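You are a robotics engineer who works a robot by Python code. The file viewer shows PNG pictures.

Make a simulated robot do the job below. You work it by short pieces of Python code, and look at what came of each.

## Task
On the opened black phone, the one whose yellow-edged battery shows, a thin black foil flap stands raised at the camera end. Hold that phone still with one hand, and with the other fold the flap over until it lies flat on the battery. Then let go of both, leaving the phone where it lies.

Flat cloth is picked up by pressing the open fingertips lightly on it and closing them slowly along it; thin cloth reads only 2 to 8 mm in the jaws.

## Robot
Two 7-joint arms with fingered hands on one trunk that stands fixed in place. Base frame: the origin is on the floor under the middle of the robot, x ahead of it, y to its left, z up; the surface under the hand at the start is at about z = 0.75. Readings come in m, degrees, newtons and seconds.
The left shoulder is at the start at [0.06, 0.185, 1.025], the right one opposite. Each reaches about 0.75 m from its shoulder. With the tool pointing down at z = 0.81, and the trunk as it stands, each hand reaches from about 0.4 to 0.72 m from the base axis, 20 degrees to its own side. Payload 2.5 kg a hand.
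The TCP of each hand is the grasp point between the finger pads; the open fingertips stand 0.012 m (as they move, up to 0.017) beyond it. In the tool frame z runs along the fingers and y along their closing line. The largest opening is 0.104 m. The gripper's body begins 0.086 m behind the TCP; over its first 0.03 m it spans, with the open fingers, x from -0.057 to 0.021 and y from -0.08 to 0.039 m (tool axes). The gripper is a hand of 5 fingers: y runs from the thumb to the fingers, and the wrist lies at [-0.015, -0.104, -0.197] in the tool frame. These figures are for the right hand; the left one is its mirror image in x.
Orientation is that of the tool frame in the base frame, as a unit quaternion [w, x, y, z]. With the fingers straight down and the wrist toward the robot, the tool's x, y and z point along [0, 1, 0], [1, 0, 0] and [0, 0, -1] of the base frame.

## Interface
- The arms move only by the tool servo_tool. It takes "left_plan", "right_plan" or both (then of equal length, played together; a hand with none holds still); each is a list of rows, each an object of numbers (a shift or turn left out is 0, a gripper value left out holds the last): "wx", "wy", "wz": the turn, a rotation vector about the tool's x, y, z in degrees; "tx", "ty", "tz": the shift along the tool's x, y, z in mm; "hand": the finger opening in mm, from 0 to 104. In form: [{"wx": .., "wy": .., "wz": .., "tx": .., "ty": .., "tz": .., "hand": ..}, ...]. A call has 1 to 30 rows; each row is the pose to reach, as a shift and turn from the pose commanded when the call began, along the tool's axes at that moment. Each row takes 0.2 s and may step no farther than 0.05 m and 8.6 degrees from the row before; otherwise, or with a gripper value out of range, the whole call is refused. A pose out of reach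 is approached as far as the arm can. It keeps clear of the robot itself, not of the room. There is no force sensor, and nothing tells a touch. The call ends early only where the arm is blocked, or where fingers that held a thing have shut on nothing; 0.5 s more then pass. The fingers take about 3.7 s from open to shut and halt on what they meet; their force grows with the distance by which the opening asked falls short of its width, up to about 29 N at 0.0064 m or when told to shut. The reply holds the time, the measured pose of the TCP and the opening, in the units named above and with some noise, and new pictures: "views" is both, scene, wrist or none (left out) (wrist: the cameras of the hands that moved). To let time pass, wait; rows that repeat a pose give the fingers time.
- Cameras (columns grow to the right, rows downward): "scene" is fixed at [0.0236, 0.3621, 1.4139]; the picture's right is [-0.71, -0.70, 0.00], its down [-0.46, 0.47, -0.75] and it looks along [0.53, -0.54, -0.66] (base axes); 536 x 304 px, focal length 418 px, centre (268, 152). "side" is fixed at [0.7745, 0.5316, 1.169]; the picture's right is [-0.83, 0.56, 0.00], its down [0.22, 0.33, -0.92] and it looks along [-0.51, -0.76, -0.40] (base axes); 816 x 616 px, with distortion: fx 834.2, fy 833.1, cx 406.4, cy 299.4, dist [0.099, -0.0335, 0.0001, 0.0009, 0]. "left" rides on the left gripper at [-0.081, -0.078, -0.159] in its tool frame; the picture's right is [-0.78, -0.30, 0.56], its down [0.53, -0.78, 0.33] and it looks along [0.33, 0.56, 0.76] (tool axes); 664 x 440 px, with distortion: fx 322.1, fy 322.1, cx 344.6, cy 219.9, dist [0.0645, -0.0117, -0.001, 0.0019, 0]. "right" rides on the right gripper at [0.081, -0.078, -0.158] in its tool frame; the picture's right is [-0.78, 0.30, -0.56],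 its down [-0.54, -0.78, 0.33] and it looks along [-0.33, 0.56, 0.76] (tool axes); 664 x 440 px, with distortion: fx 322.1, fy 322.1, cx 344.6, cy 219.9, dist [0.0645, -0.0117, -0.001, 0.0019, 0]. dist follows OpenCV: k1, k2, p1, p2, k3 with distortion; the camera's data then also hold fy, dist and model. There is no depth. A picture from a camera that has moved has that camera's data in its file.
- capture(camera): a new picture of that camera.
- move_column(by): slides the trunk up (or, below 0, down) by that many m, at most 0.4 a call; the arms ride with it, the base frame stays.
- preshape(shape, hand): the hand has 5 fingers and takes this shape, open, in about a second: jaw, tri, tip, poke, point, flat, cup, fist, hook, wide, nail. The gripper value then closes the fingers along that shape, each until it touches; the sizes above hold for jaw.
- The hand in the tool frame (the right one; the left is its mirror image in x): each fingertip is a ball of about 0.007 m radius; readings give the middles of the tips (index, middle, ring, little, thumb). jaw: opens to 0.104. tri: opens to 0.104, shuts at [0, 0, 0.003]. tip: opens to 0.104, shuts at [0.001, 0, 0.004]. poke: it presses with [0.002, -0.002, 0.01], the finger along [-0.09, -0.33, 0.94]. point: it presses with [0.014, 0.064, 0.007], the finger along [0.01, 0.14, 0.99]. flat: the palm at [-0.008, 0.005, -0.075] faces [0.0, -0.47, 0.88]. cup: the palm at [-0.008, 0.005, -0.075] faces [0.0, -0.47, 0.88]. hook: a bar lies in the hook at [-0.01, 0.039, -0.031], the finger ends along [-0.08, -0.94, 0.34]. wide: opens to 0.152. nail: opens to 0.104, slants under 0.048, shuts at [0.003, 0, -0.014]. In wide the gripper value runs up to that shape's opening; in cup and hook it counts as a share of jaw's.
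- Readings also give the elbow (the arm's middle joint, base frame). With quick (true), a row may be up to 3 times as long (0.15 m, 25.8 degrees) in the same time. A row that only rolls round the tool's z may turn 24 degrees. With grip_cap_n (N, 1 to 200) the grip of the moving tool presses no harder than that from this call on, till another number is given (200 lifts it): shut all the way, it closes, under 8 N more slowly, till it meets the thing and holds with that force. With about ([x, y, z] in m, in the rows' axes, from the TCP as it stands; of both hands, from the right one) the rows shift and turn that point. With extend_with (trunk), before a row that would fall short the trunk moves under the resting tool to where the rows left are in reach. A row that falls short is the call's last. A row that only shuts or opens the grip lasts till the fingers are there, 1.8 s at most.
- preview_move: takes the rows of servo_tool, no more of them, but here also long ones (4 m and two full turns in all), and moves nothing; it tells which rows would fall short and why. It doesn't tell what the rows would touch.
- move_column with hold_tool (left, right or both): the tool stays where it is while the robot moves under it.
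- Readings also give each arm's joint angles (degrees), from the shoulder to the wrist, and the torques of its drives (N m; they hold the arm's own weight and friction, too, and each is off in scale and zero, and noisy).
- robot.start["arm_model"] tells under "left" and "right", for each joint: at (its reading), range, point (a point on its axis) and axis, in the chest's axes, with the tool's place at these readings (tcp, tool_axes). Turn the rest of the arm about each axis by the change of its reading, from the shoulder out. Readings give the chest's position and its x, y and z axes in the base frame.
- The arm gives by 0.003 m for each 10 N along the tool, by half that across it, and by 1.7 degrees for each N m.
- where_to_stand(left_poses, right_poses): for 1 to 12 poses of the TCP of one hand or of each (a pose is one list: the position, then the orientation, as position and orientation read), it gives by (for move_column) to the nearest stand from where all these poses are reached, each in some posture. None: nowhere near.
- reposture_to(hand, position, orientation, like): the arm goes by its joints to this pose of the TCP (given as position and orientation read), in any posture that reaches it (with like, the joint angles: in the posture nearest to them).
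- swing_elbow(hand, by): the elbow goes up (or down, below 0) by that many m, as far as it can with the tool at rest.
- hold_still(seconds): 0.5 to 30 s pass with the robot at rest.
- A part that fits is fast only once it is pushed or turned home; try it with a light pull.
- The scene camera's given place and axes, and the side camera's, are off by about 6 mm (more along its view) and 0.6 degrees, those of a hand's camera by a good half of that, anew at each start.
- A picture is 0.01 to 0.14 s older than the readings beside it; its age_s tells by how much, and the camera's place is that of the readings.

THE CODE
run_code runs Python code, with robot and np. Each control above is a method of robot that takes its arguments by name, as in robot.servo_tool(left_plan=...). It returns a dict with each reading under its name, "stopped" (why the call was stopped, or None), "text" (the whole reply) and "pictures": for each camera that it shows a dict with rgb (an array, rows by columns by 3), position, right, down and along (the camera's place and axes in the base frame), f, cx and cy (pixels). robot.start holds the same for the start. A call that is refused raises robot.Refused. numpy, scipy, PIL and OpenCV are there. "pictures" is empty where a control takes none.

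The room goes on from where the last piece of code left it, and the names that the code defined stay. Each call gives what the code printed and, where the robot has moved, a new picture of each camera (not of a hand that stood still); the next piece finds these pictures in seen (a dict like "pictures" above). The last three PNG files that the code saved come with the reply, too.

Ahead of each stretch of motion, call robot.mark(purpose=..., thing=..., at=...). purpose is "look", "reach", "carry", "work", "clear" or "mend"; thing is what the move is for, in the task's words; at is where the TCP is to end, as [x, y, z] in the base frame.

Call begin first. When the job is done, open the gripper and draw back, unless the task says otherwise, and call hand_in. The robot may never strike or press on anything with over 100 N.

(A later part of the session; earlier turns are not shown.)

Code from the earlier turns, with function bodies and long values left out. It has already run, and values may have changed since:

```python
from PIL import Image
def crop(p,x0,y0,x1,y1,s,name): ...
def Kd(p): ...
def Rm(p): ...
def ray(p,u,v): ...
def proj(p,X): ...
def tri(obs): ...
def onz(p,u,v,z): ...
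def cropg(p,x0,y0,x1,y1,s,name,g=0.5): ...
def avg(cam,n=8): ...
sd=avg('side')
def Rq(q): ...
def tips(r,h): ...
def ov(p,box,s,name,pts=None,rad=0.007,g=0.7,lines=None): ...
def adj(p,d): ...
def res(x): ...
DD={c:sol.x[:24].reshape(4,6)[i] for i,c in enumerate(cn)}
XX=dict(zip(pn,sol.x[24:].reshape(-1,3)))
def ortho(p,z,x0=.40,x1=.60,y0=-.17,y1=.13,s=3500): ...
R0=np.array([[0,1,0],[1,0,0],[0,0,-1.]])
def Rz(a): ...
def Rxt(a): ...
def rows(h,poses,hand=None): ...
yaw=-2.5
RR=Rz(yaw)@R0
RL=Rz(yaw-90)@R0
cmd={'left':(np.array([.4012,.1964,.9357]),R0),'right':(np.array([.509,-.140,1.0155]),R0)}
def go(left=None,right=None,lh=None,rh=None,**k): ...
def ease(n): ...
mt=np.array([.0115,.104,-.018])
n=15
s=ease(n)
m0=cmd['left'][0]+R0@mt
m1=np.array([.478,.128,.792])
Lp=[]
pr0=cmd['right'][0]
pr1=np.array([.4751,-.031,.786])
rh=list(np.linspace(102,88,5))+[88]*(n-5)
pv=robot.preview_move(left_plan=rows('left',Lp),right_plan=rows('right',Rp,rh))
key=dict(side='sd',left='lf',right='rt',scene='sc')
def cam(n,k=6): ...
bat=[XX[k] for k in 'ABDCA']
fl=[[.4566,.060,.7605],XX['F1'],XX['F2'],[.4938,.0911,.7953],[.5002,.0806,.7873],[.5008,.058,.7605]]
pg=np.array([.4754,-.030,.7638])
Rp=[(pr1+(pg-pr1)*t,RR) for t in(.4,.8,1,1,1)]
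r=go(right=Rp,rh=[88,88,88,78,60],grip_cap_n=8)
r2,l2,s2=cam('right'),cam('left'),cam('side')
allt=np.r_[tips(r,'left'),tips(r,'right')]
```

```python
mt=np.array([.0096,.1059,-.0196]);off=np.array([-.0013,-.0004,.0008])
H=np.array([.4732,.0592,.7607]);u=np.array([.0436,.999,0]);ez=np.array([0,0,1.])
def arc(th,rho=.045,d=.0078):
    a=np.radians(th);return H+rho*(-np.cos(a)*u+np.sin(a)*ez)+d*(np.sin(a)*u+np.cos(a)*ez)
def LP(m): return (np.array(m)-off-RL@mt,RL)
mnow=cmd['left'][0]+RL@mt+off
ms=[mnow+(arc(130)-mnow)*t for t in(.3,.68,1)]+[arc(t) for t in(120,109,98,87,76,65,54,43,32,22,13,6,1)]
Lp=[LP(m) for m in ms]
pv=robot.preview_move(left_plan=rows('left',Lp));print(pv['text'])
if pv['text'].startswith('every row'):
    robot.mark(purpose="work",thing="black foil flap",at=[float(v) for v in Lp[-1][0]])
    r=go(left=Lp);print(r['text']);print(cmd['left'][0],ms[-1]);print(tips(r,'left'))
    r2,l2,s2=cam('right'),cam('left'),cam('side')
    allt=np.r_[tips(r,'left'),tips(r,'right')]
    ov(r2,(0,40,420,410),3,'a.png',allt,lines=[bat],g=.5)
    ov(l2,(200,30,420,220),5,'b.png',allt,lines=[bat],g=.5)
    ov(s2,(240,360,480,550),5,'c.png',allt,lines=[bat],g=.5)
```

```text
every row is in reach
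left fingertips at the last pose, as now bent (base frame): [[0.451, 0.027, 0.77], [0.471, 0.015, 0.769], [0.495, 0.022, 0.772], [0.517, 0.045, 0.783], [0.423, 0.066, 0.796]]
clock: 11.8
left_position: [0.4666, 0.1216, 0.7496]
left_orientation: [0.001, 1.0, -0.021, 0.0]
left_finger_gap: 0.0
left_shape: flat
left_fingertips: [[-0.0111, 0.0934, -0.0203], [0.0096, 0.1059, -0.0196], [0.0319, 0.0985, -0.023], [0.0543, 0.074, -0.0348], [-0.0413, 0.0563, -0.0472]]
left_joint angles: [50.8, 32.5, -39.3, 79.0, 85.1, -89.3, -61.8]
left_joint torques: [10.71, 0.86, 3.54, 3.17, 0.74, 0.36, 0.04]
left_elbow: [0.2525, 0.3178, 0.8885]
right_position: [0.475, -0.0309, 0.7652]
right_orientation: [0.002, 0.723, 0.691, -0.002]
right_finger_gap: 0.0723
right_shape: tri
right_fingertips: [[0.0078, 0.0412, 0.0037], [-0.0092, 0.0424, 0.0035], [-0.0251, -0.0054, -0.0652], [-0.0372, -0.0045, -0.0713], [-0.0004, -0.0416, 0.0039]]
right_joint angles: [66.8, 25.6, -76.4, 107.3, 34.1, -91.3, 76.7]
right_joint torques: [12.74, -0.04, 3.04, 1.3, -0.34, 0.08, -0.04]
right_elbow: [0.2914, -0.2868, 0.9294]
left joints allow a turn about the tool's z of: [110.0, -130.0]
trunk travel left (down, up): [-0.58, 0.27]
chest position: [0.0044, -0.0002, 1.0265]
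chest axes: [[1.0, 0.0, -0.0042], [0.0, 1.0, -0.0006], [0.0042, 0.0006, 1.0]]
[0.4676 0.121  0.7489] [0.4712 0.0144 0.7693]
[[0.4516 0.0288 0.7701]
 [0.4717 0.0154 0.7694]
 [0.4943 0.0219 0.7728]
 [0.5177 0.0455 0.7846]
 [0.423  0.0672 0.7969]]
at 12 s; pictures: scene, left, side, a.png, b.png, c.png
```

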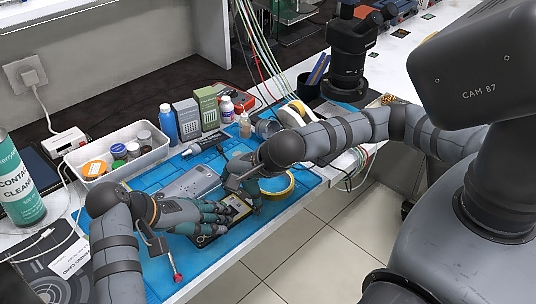

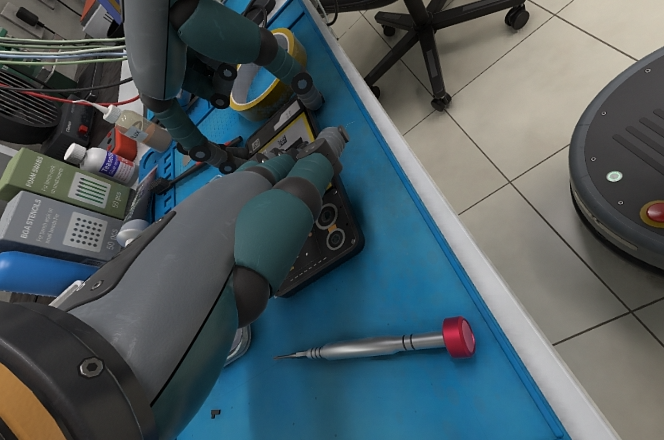

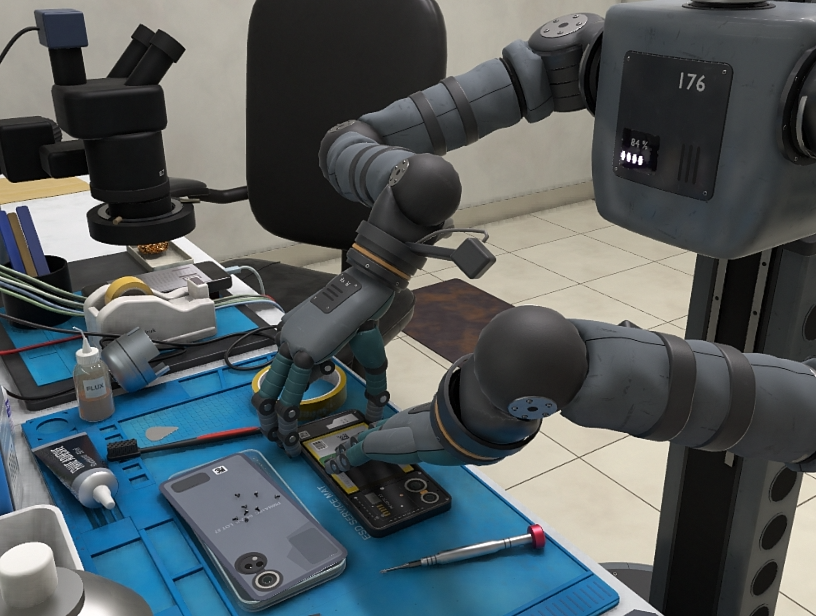

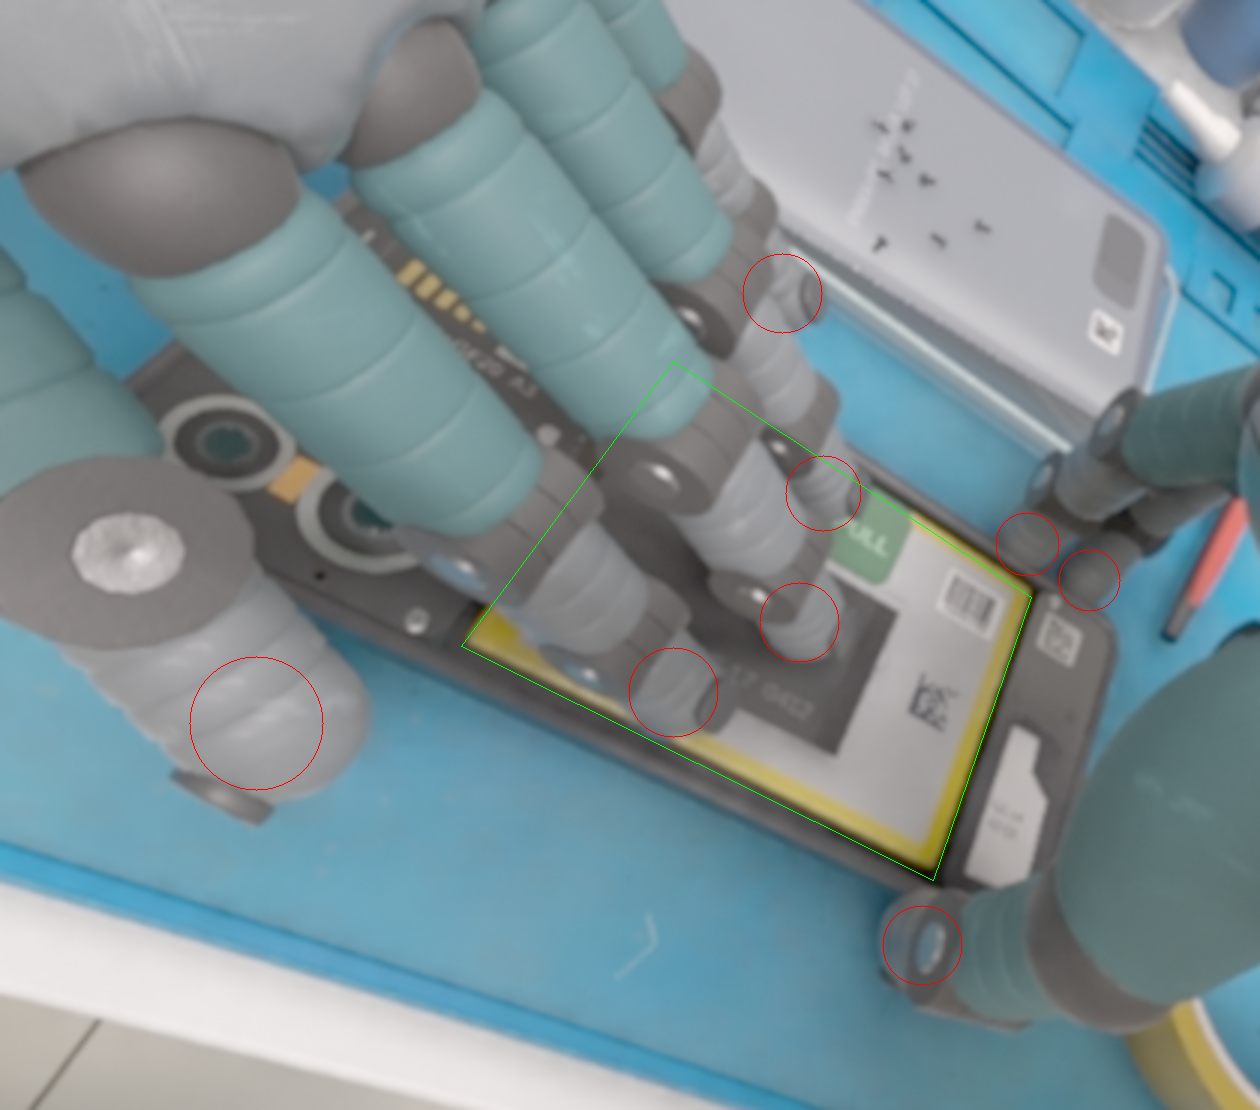

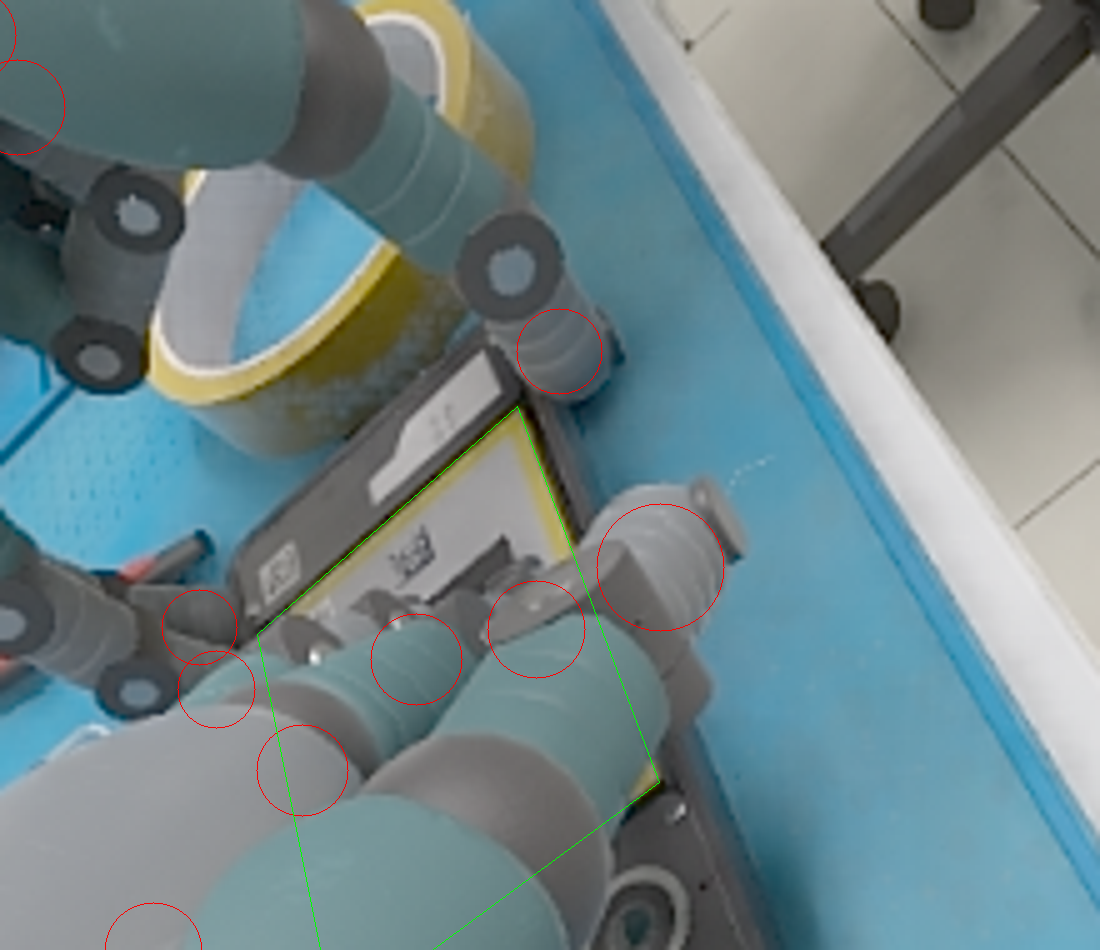

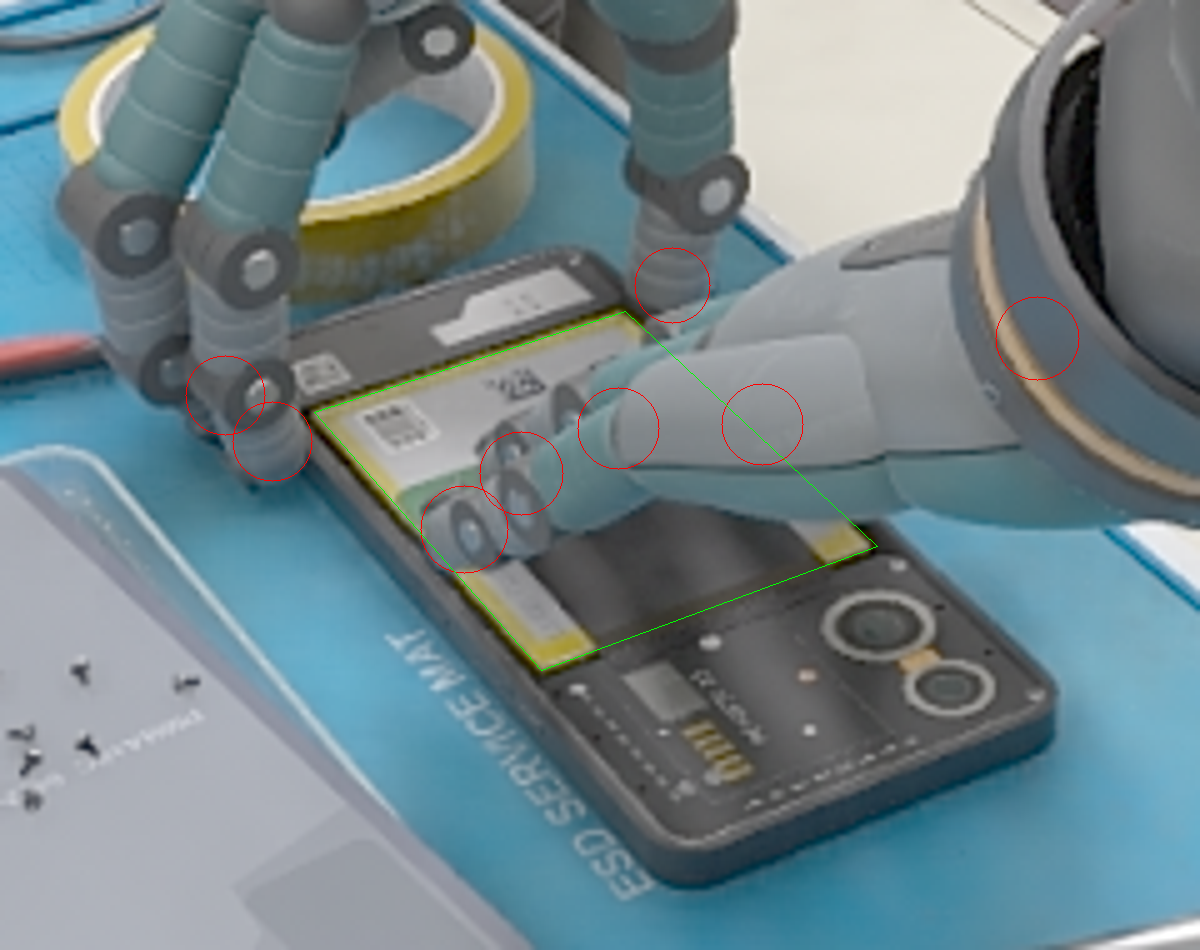

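```python
m=ms[-1]
ms2=[m-u*.002-ez*.002,m-u*.003-ez*.0037,m-u*.003-ez*.0037]
Lp=[LP(x) for x in ms2]
robot.mark(purpose="work",thing="black foil flap",at=[float(v) for v in Lp[-1][0]])
r=go(left=Lp);print(r['text']);print(cmd['left'][0],ms2[-1]);print(tips(r,'left'))
r3,s3=cam('right'),cam('side')
ov(r2,(200,180,380,340),6,'a.png',g=.5)
ov(r3,(200,180,380,340),6,'b.png',g=.5)
ov(s3,(280,390,470,550),6,'c.png',g=.5)
```

```text
clock: 12.4
left_position: [0.4663, 0.1167, 0.7467]
left_orientation: [0.003, 1.0, -0.022, 0.0]
left_finger_gap: 0.0
left_shape: flat
left_fingertips: [[-0.0111, 0.0934, -0.0203], [0.0103, 0.1073, -0.0195], [0.0319, 0.0985, -0.023], [0.0543, 0.074, -0.0348], [-0.0413, 0.0563, -0.0472]]
left_joint angles: [50.6, 32.0, -39.5, 78.8, 84.8, -88.7, -61.9]
left_joint torques: [10.25, 0.96, 3.3, 2.72, 0.77, 0.38, -0.05]
left_elbow: [0.2507, 0.319, 0.8876]
right_position: [0.475, -0.031, 0.7651]
right_orientation: [0.002, 0.723, 0.691, -0.002]
right_finger_gap: 0.0723
right_shape: tri
right_fingertips: [[0.0078, 0.0412, 0.0037], [-0.0092, 0.0424, 0.0035], [-0.0251, -0.0054, -0.0652], [-0.0372, -0.0045, -0.0713], [-0.0004, -0.0416, 0.0039]]
right_joint angles: [66.8, 25.6, -76.4, 107.2, 34.1, -91.3, 76.7]
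right_joint torques: [12.06, 0.03, 2.95, 1.34, -0.43, 0.17, -0.01]
right_elbow: [0.2914, -0.2868, 0.9294]
left joints allow a turn about the tool's z of: [110.0, -130.0]
trunk travel left (down, up): [-0.58, 0.27]
chest position: [0.0042, -0.0001, 1.0265]
chest axes: [[1.0, 0.0, -0.0041], [0.0, 1.0, -0.0007], [0.0041, 0.0007, 1.0]]
[0.4674 0.118  0.7452] [0.4711 0.0114 0.7656]
[[0.4511 0.024  0.7676]
 [0.4719 0.0092 0.7668]
 [0.4938 0.017  0.7703]
 [0.5173 0.0406 0.782 ]
 [0.4226 0.0626 0.7942]]
at 12 s; pictures: scene, left, side, a.png, b.png, c.png
```

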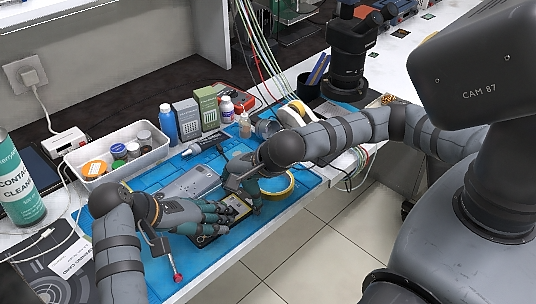

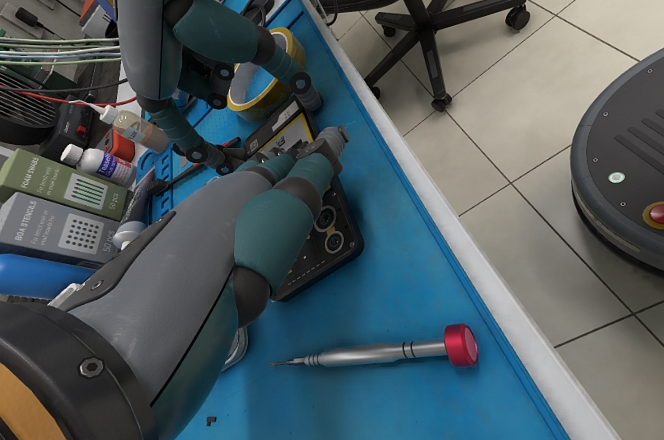

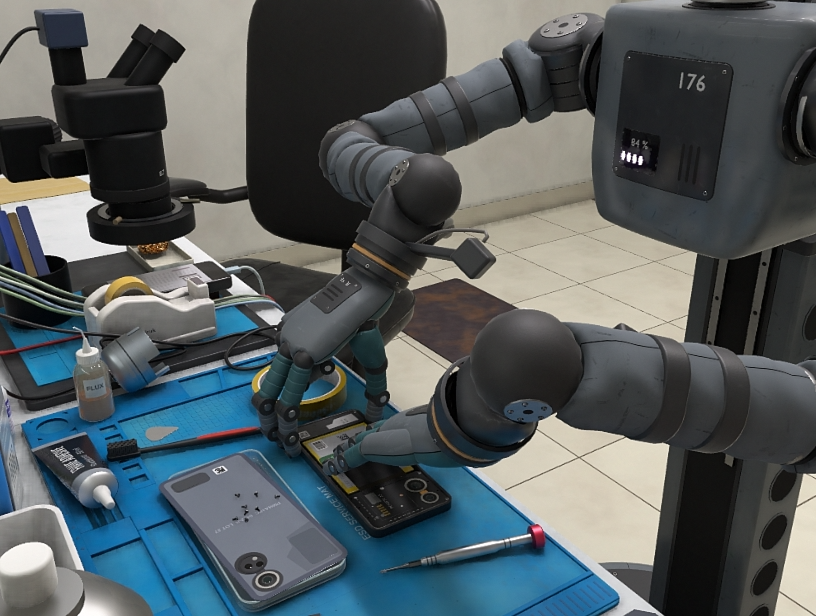

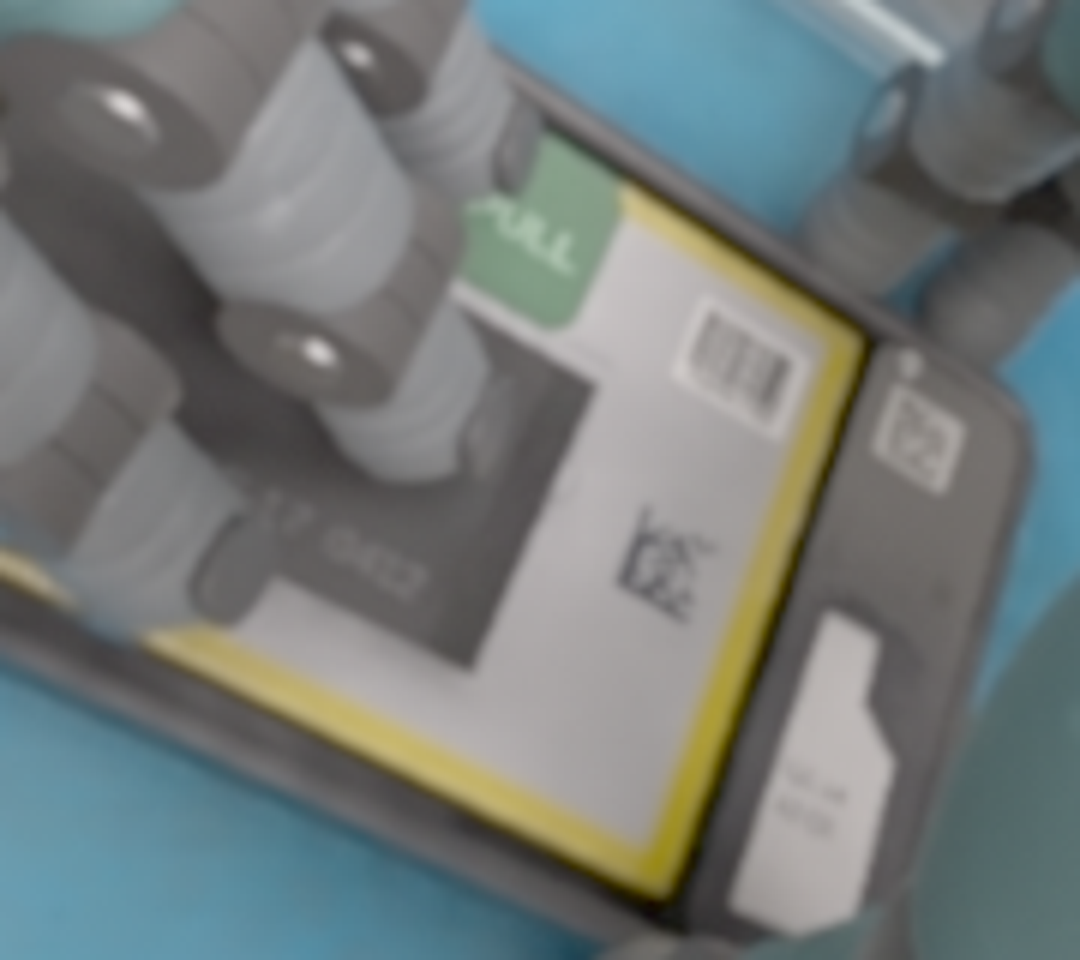

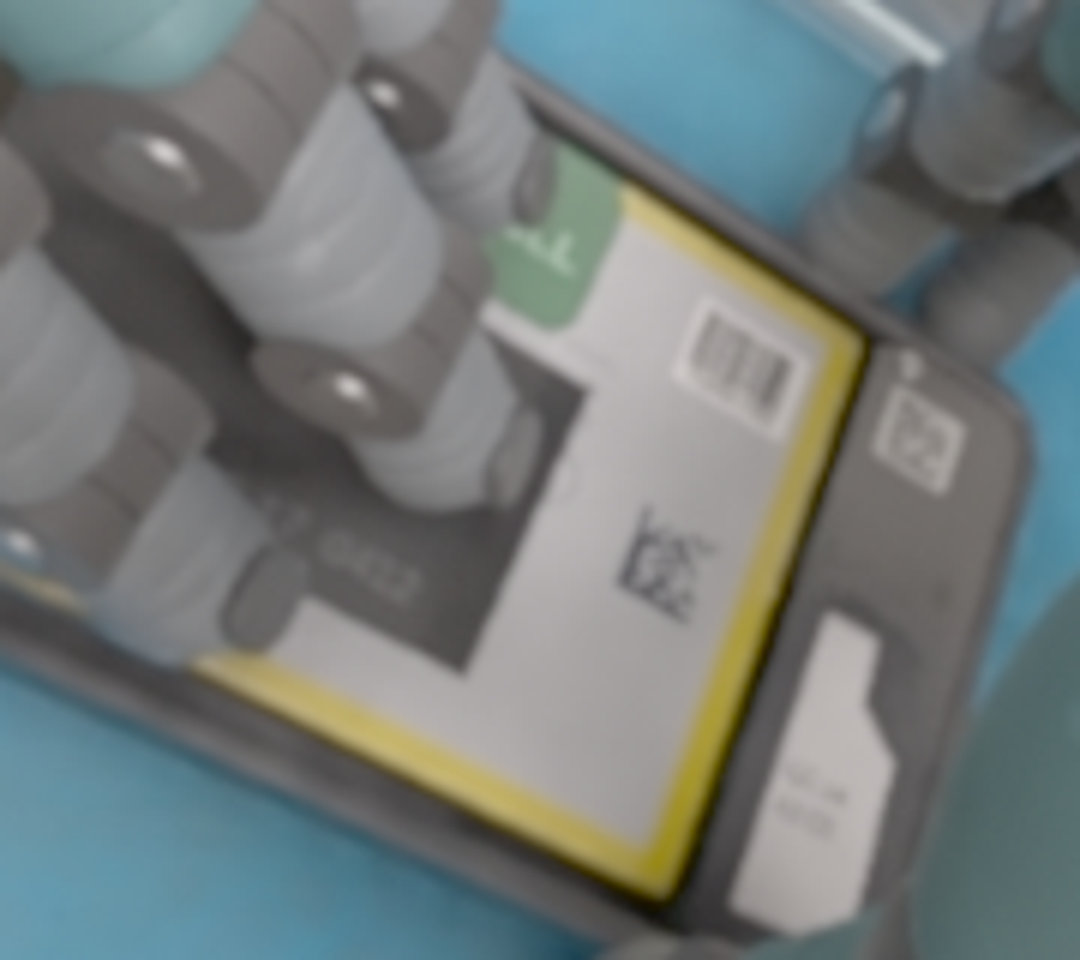

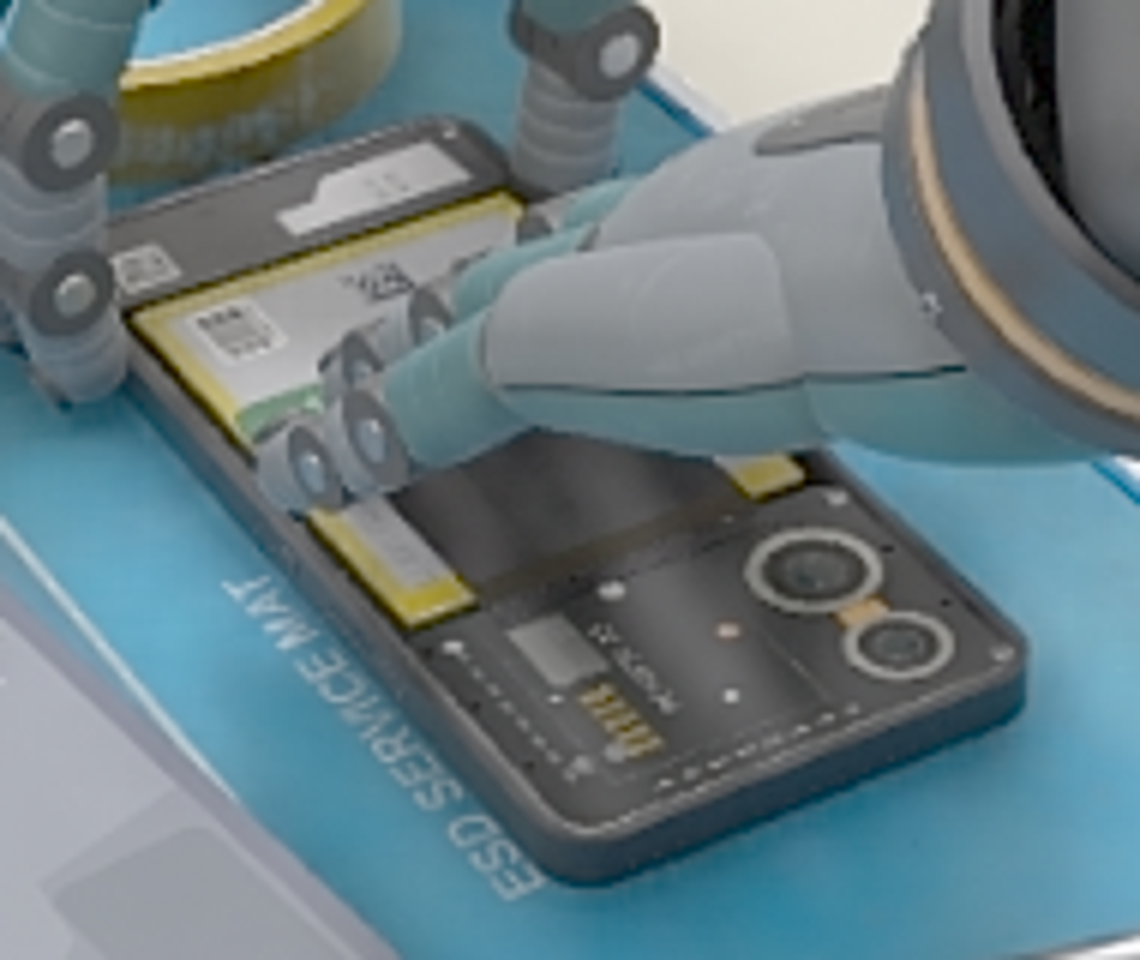

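```python
m=ms2[-1]
ms3=[m+ez*a+u*b for a,b in[(.006,0),(.02,.006),(.04,.025),(.06,.055),(.075,.088),(.085,.115),(.09,.13)]]
Lp=[LP(x) for x in ms3]
robot.mark(purpose="clear",thing="black foil flap",at=[float(v) for v in Lp[-1][0]])
r=go(left=Lp);print(r['stopped'],r['left_position'],r['right_position'],r['right_finger_gap'])
r4,s4,l4=cam('right'),cam('side'),cam('left')
ov(r4,(0,40,420,410),3,'a.png',g=.5)
ov(r4,(200,180,380,340),6,'b.png',g=.5)
ov(s4,(280,390,470,550),6,'c.png',g=.5)
```

```text
None [0.4699, 0.2478, 0.8355] [0.4751, -0.0308, 0.7652] 0.0723
at 14 s; pictures: scene, left, side, a.png, b.png, c.png
```

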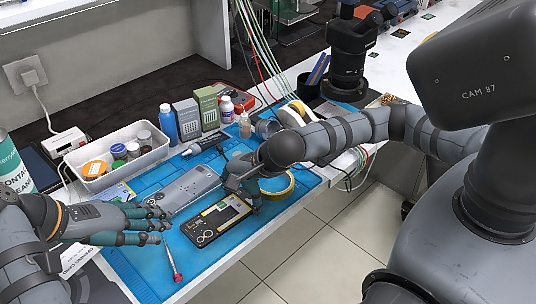

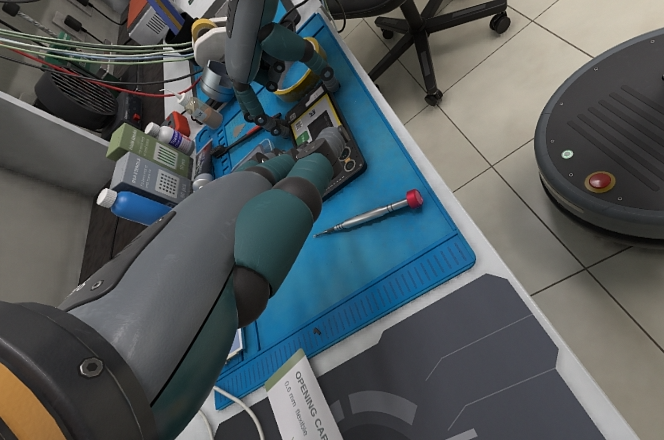

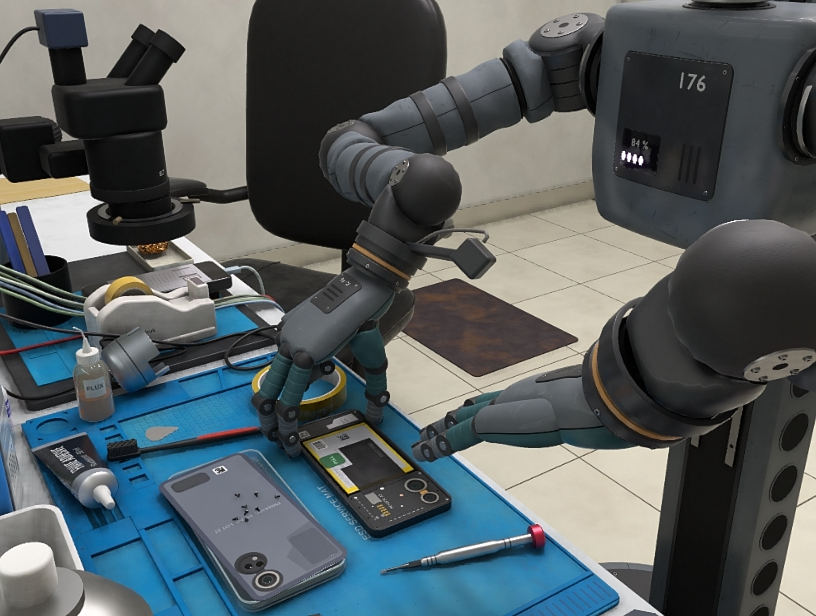

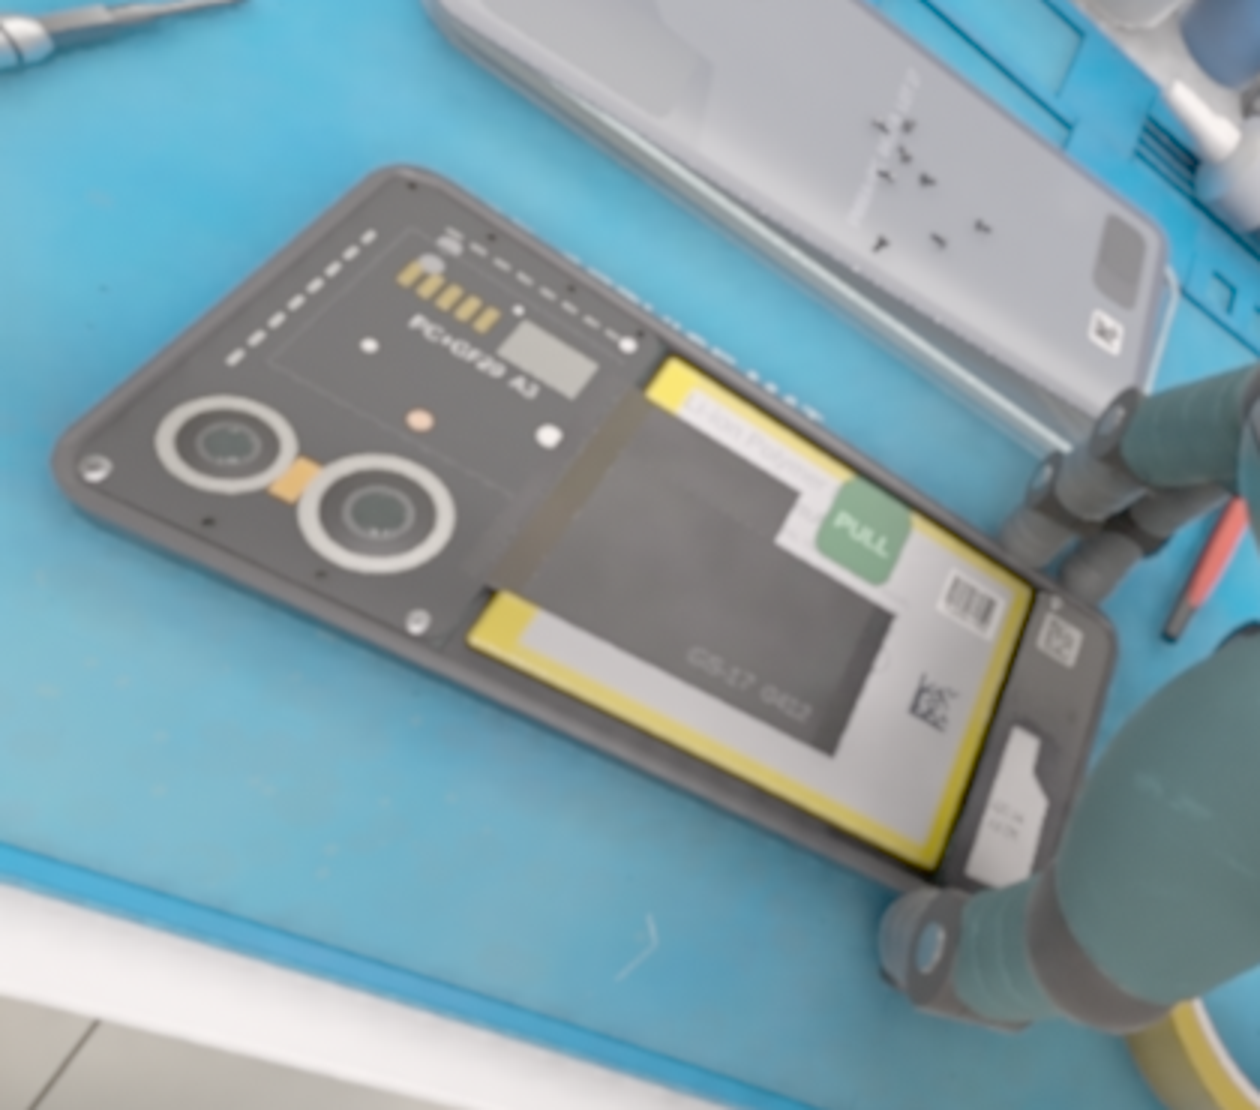

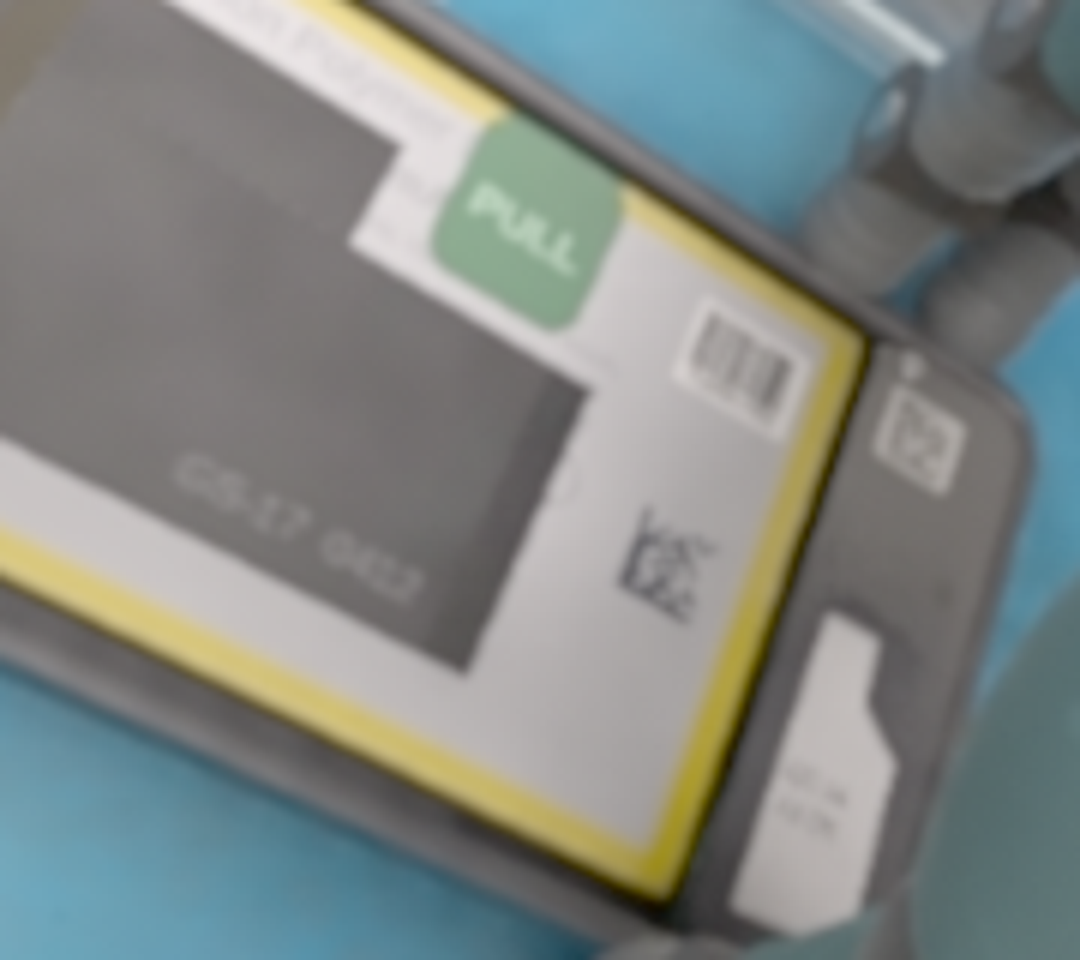

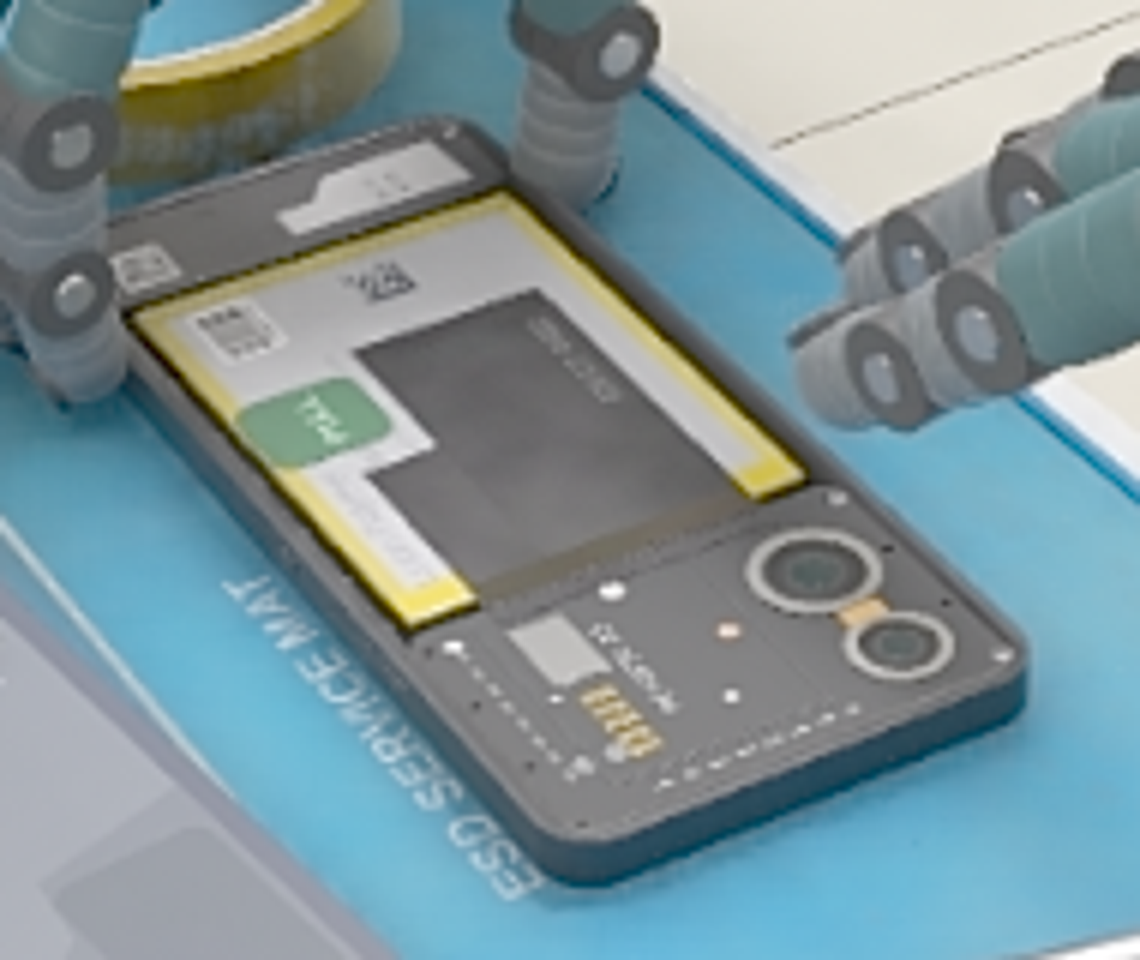

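```python
def T(a,b): return tri([(r4,200+a[0]/6-.5,180+a[1]/6-.5),(s4,280+b[0]/6-.5,390+b[1]/6-.5)])[0]
Z={k:T(a,b) for k,(a,b) in dict(f1=((468,678),(540,286)),f2=((593,389),(352,352)),f3=((402,148),(366,474)),A=((868,340),(129,315)),B=((668,903),(505,193)),QR=((664,565),(381,281))).items()}
for k in Z: print(k,Z[k])
dz=(Z['f1'][2]+Z['f2'][2])/2-np.mean([Z[k][2] for k in('A','B','QR')]);print('flap end above battery',dz)
if dz<.002:
    pe=pg+[-.005,-.04,.14]
    robot.mark(purpose="clear",thing="opened black phone",at=[float(v) for v in pe])
    Rp=[(pg+np.array(d),RR) for d in([0,0,0],[0,0,.008],[0,0,.028],[-.001,-.006,.058],[-.002,-.017,.09],[-.004,-.031,.12],[-.005,-.04,.14])]
    r=go(right=Rp,rh=[88,88,88,93,98,104,104]);print(r['text'])
    s5=cam('side')
    ov(s5,(280,390,470,550),6,'c.png',g=.5,lines=[bat])
    d=np.abs(s5['rgb']-sd['rgb']).mean(2);Image.fromarray(np.clip(d*4,0,255).astype('uint8')).save('b.png')
```

```text
f1 [ 0.4554 -0.0015  0.7624]
f2 [ 0.486  -0.0027  0.7619]
f3 [0.4987 0.0236 0.7614]
A [ 0.5074 -0.0297  0.7614]
B [ 0.4455 -0.0273  0.7612]
QR [ 0.4735 -0.0158  0.762 ]
flap end above battery 0.0006100456780633312
clock: 17.0
left_position: [0.4708, 0.2479, 0.8338]
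left_orientation: [0.002, 1.0, -0.021, 0.0]
left_finger_gap: 0.0
left_shape: flat
left_fingertips: [[-0.0111, 0.0934, -0.0203], [0.0102, 0.1057, -0.0183], [0.0319, 0.0985, -0.023], [0.0543, 0.074, -0.0348], [-0.0413, 0.0563, -0.0472]]
left_joint angles: [61.8, 43.1, -32.3, 67.8, 93.0, -106.1, -72.3]
left_joint torques: [11.2, 1.7, 3.43, 2.39, 0.81, 0.23, -0.02]
left_elbow: [0.245, 0.3644, 0.9424]
right_position: [0.4702, -0.0719, 0.9034]
right_orientation: [0.001, 0.723, 0.691, -0.002]
right_finger_gap: 0.0987
right_shape: tri
right_fingertips: [[0.0087, 0.058, 0.003], [-0.0078, 0.0591, 0.003], [-0.0249, -0.0076, -0.0555], [-0.0369, -0.0081, -0.0617], [0.0004, -0.0593, 0.0017]]
right_joint angles: [81.4, 30.5, -62.4, 112.0, 53.3, -105.0, 69.2]
right_joint torques: [13.42, -0.64, 3.68, -0.13, -0.48, 0.19, -0.07]
right_elbow: [0.2989, -0.3027, 0.9986]
right joints allow a turn about the tool's z of: [120.0, -140.0]
trunk travel left (down, up): [-0.58, 0.27]
chest position: [0.0043, 0.0001, 1.0257]
chest axes: [[1.0, 0.0, -0.0042], [0.0, 1.0, -0.0009], [0.0042, 0.0009, 1.0]]
at 17 s; pictures: scene, right, side, c.png, b.png
```

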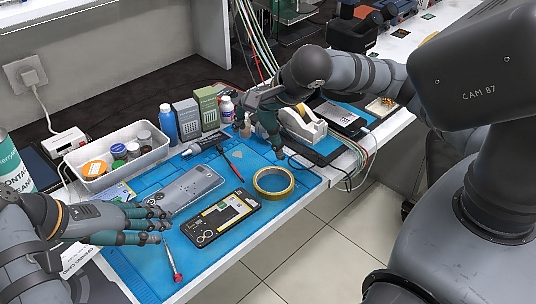

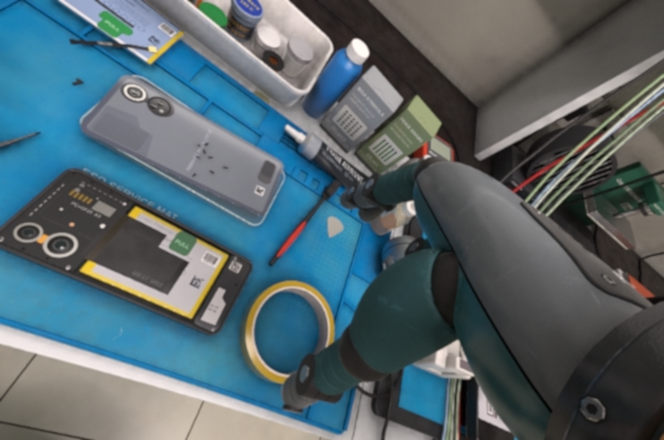

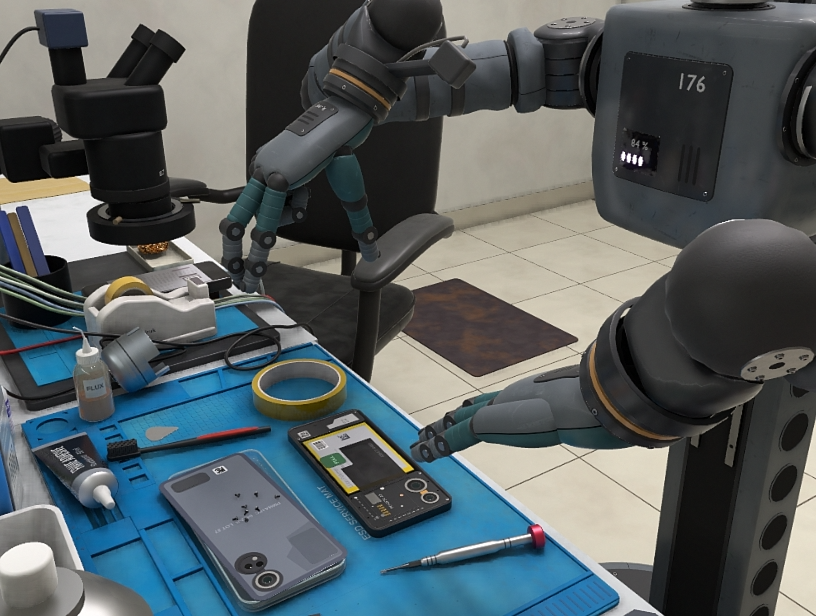

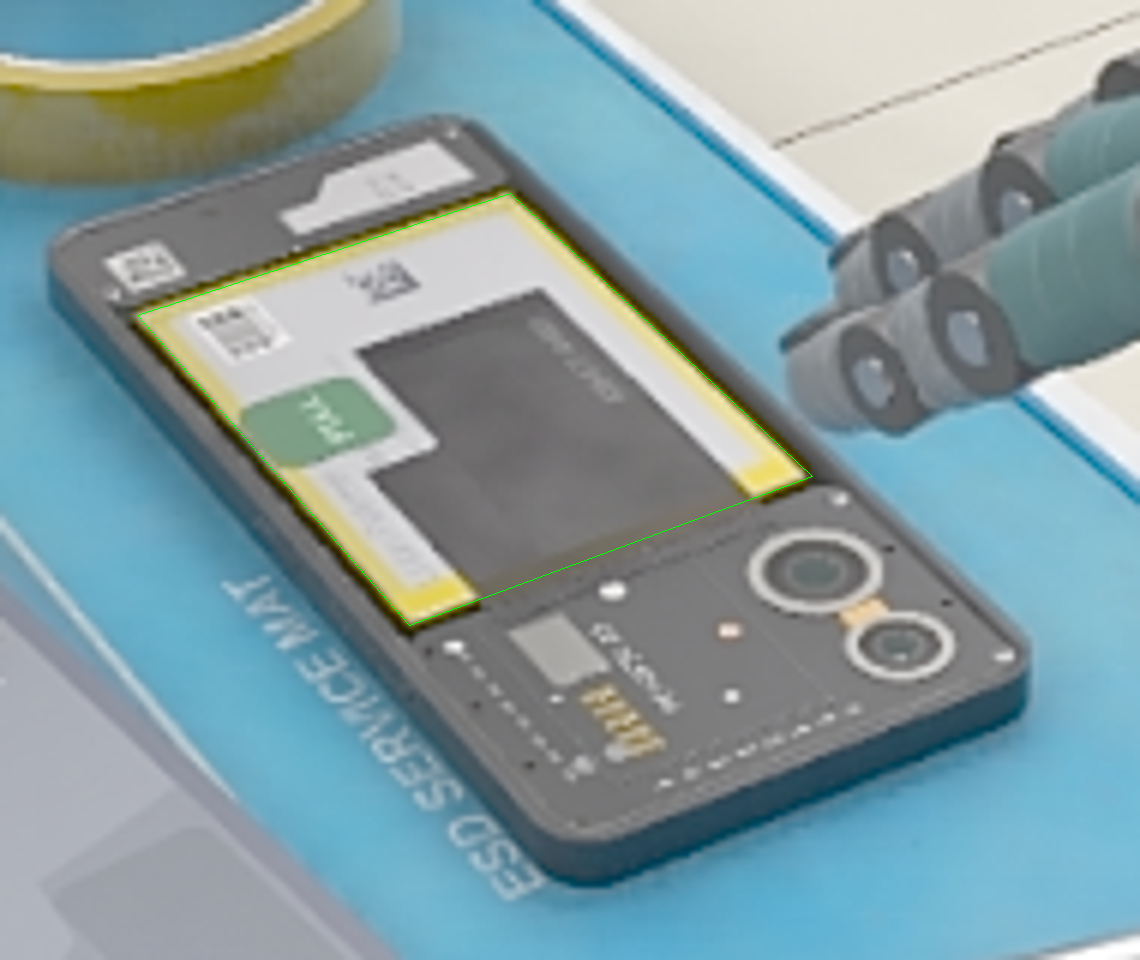

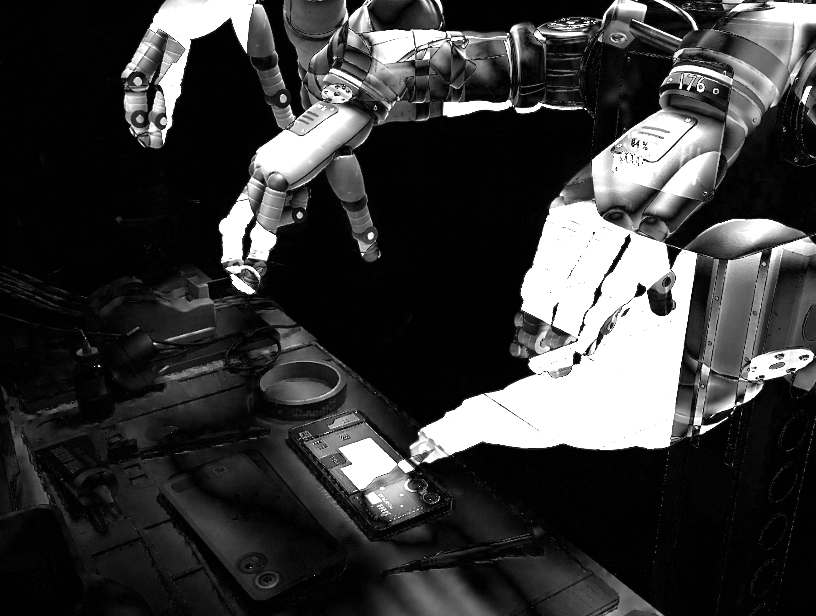

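Request:
hand_in()

```text
Handed in.
```

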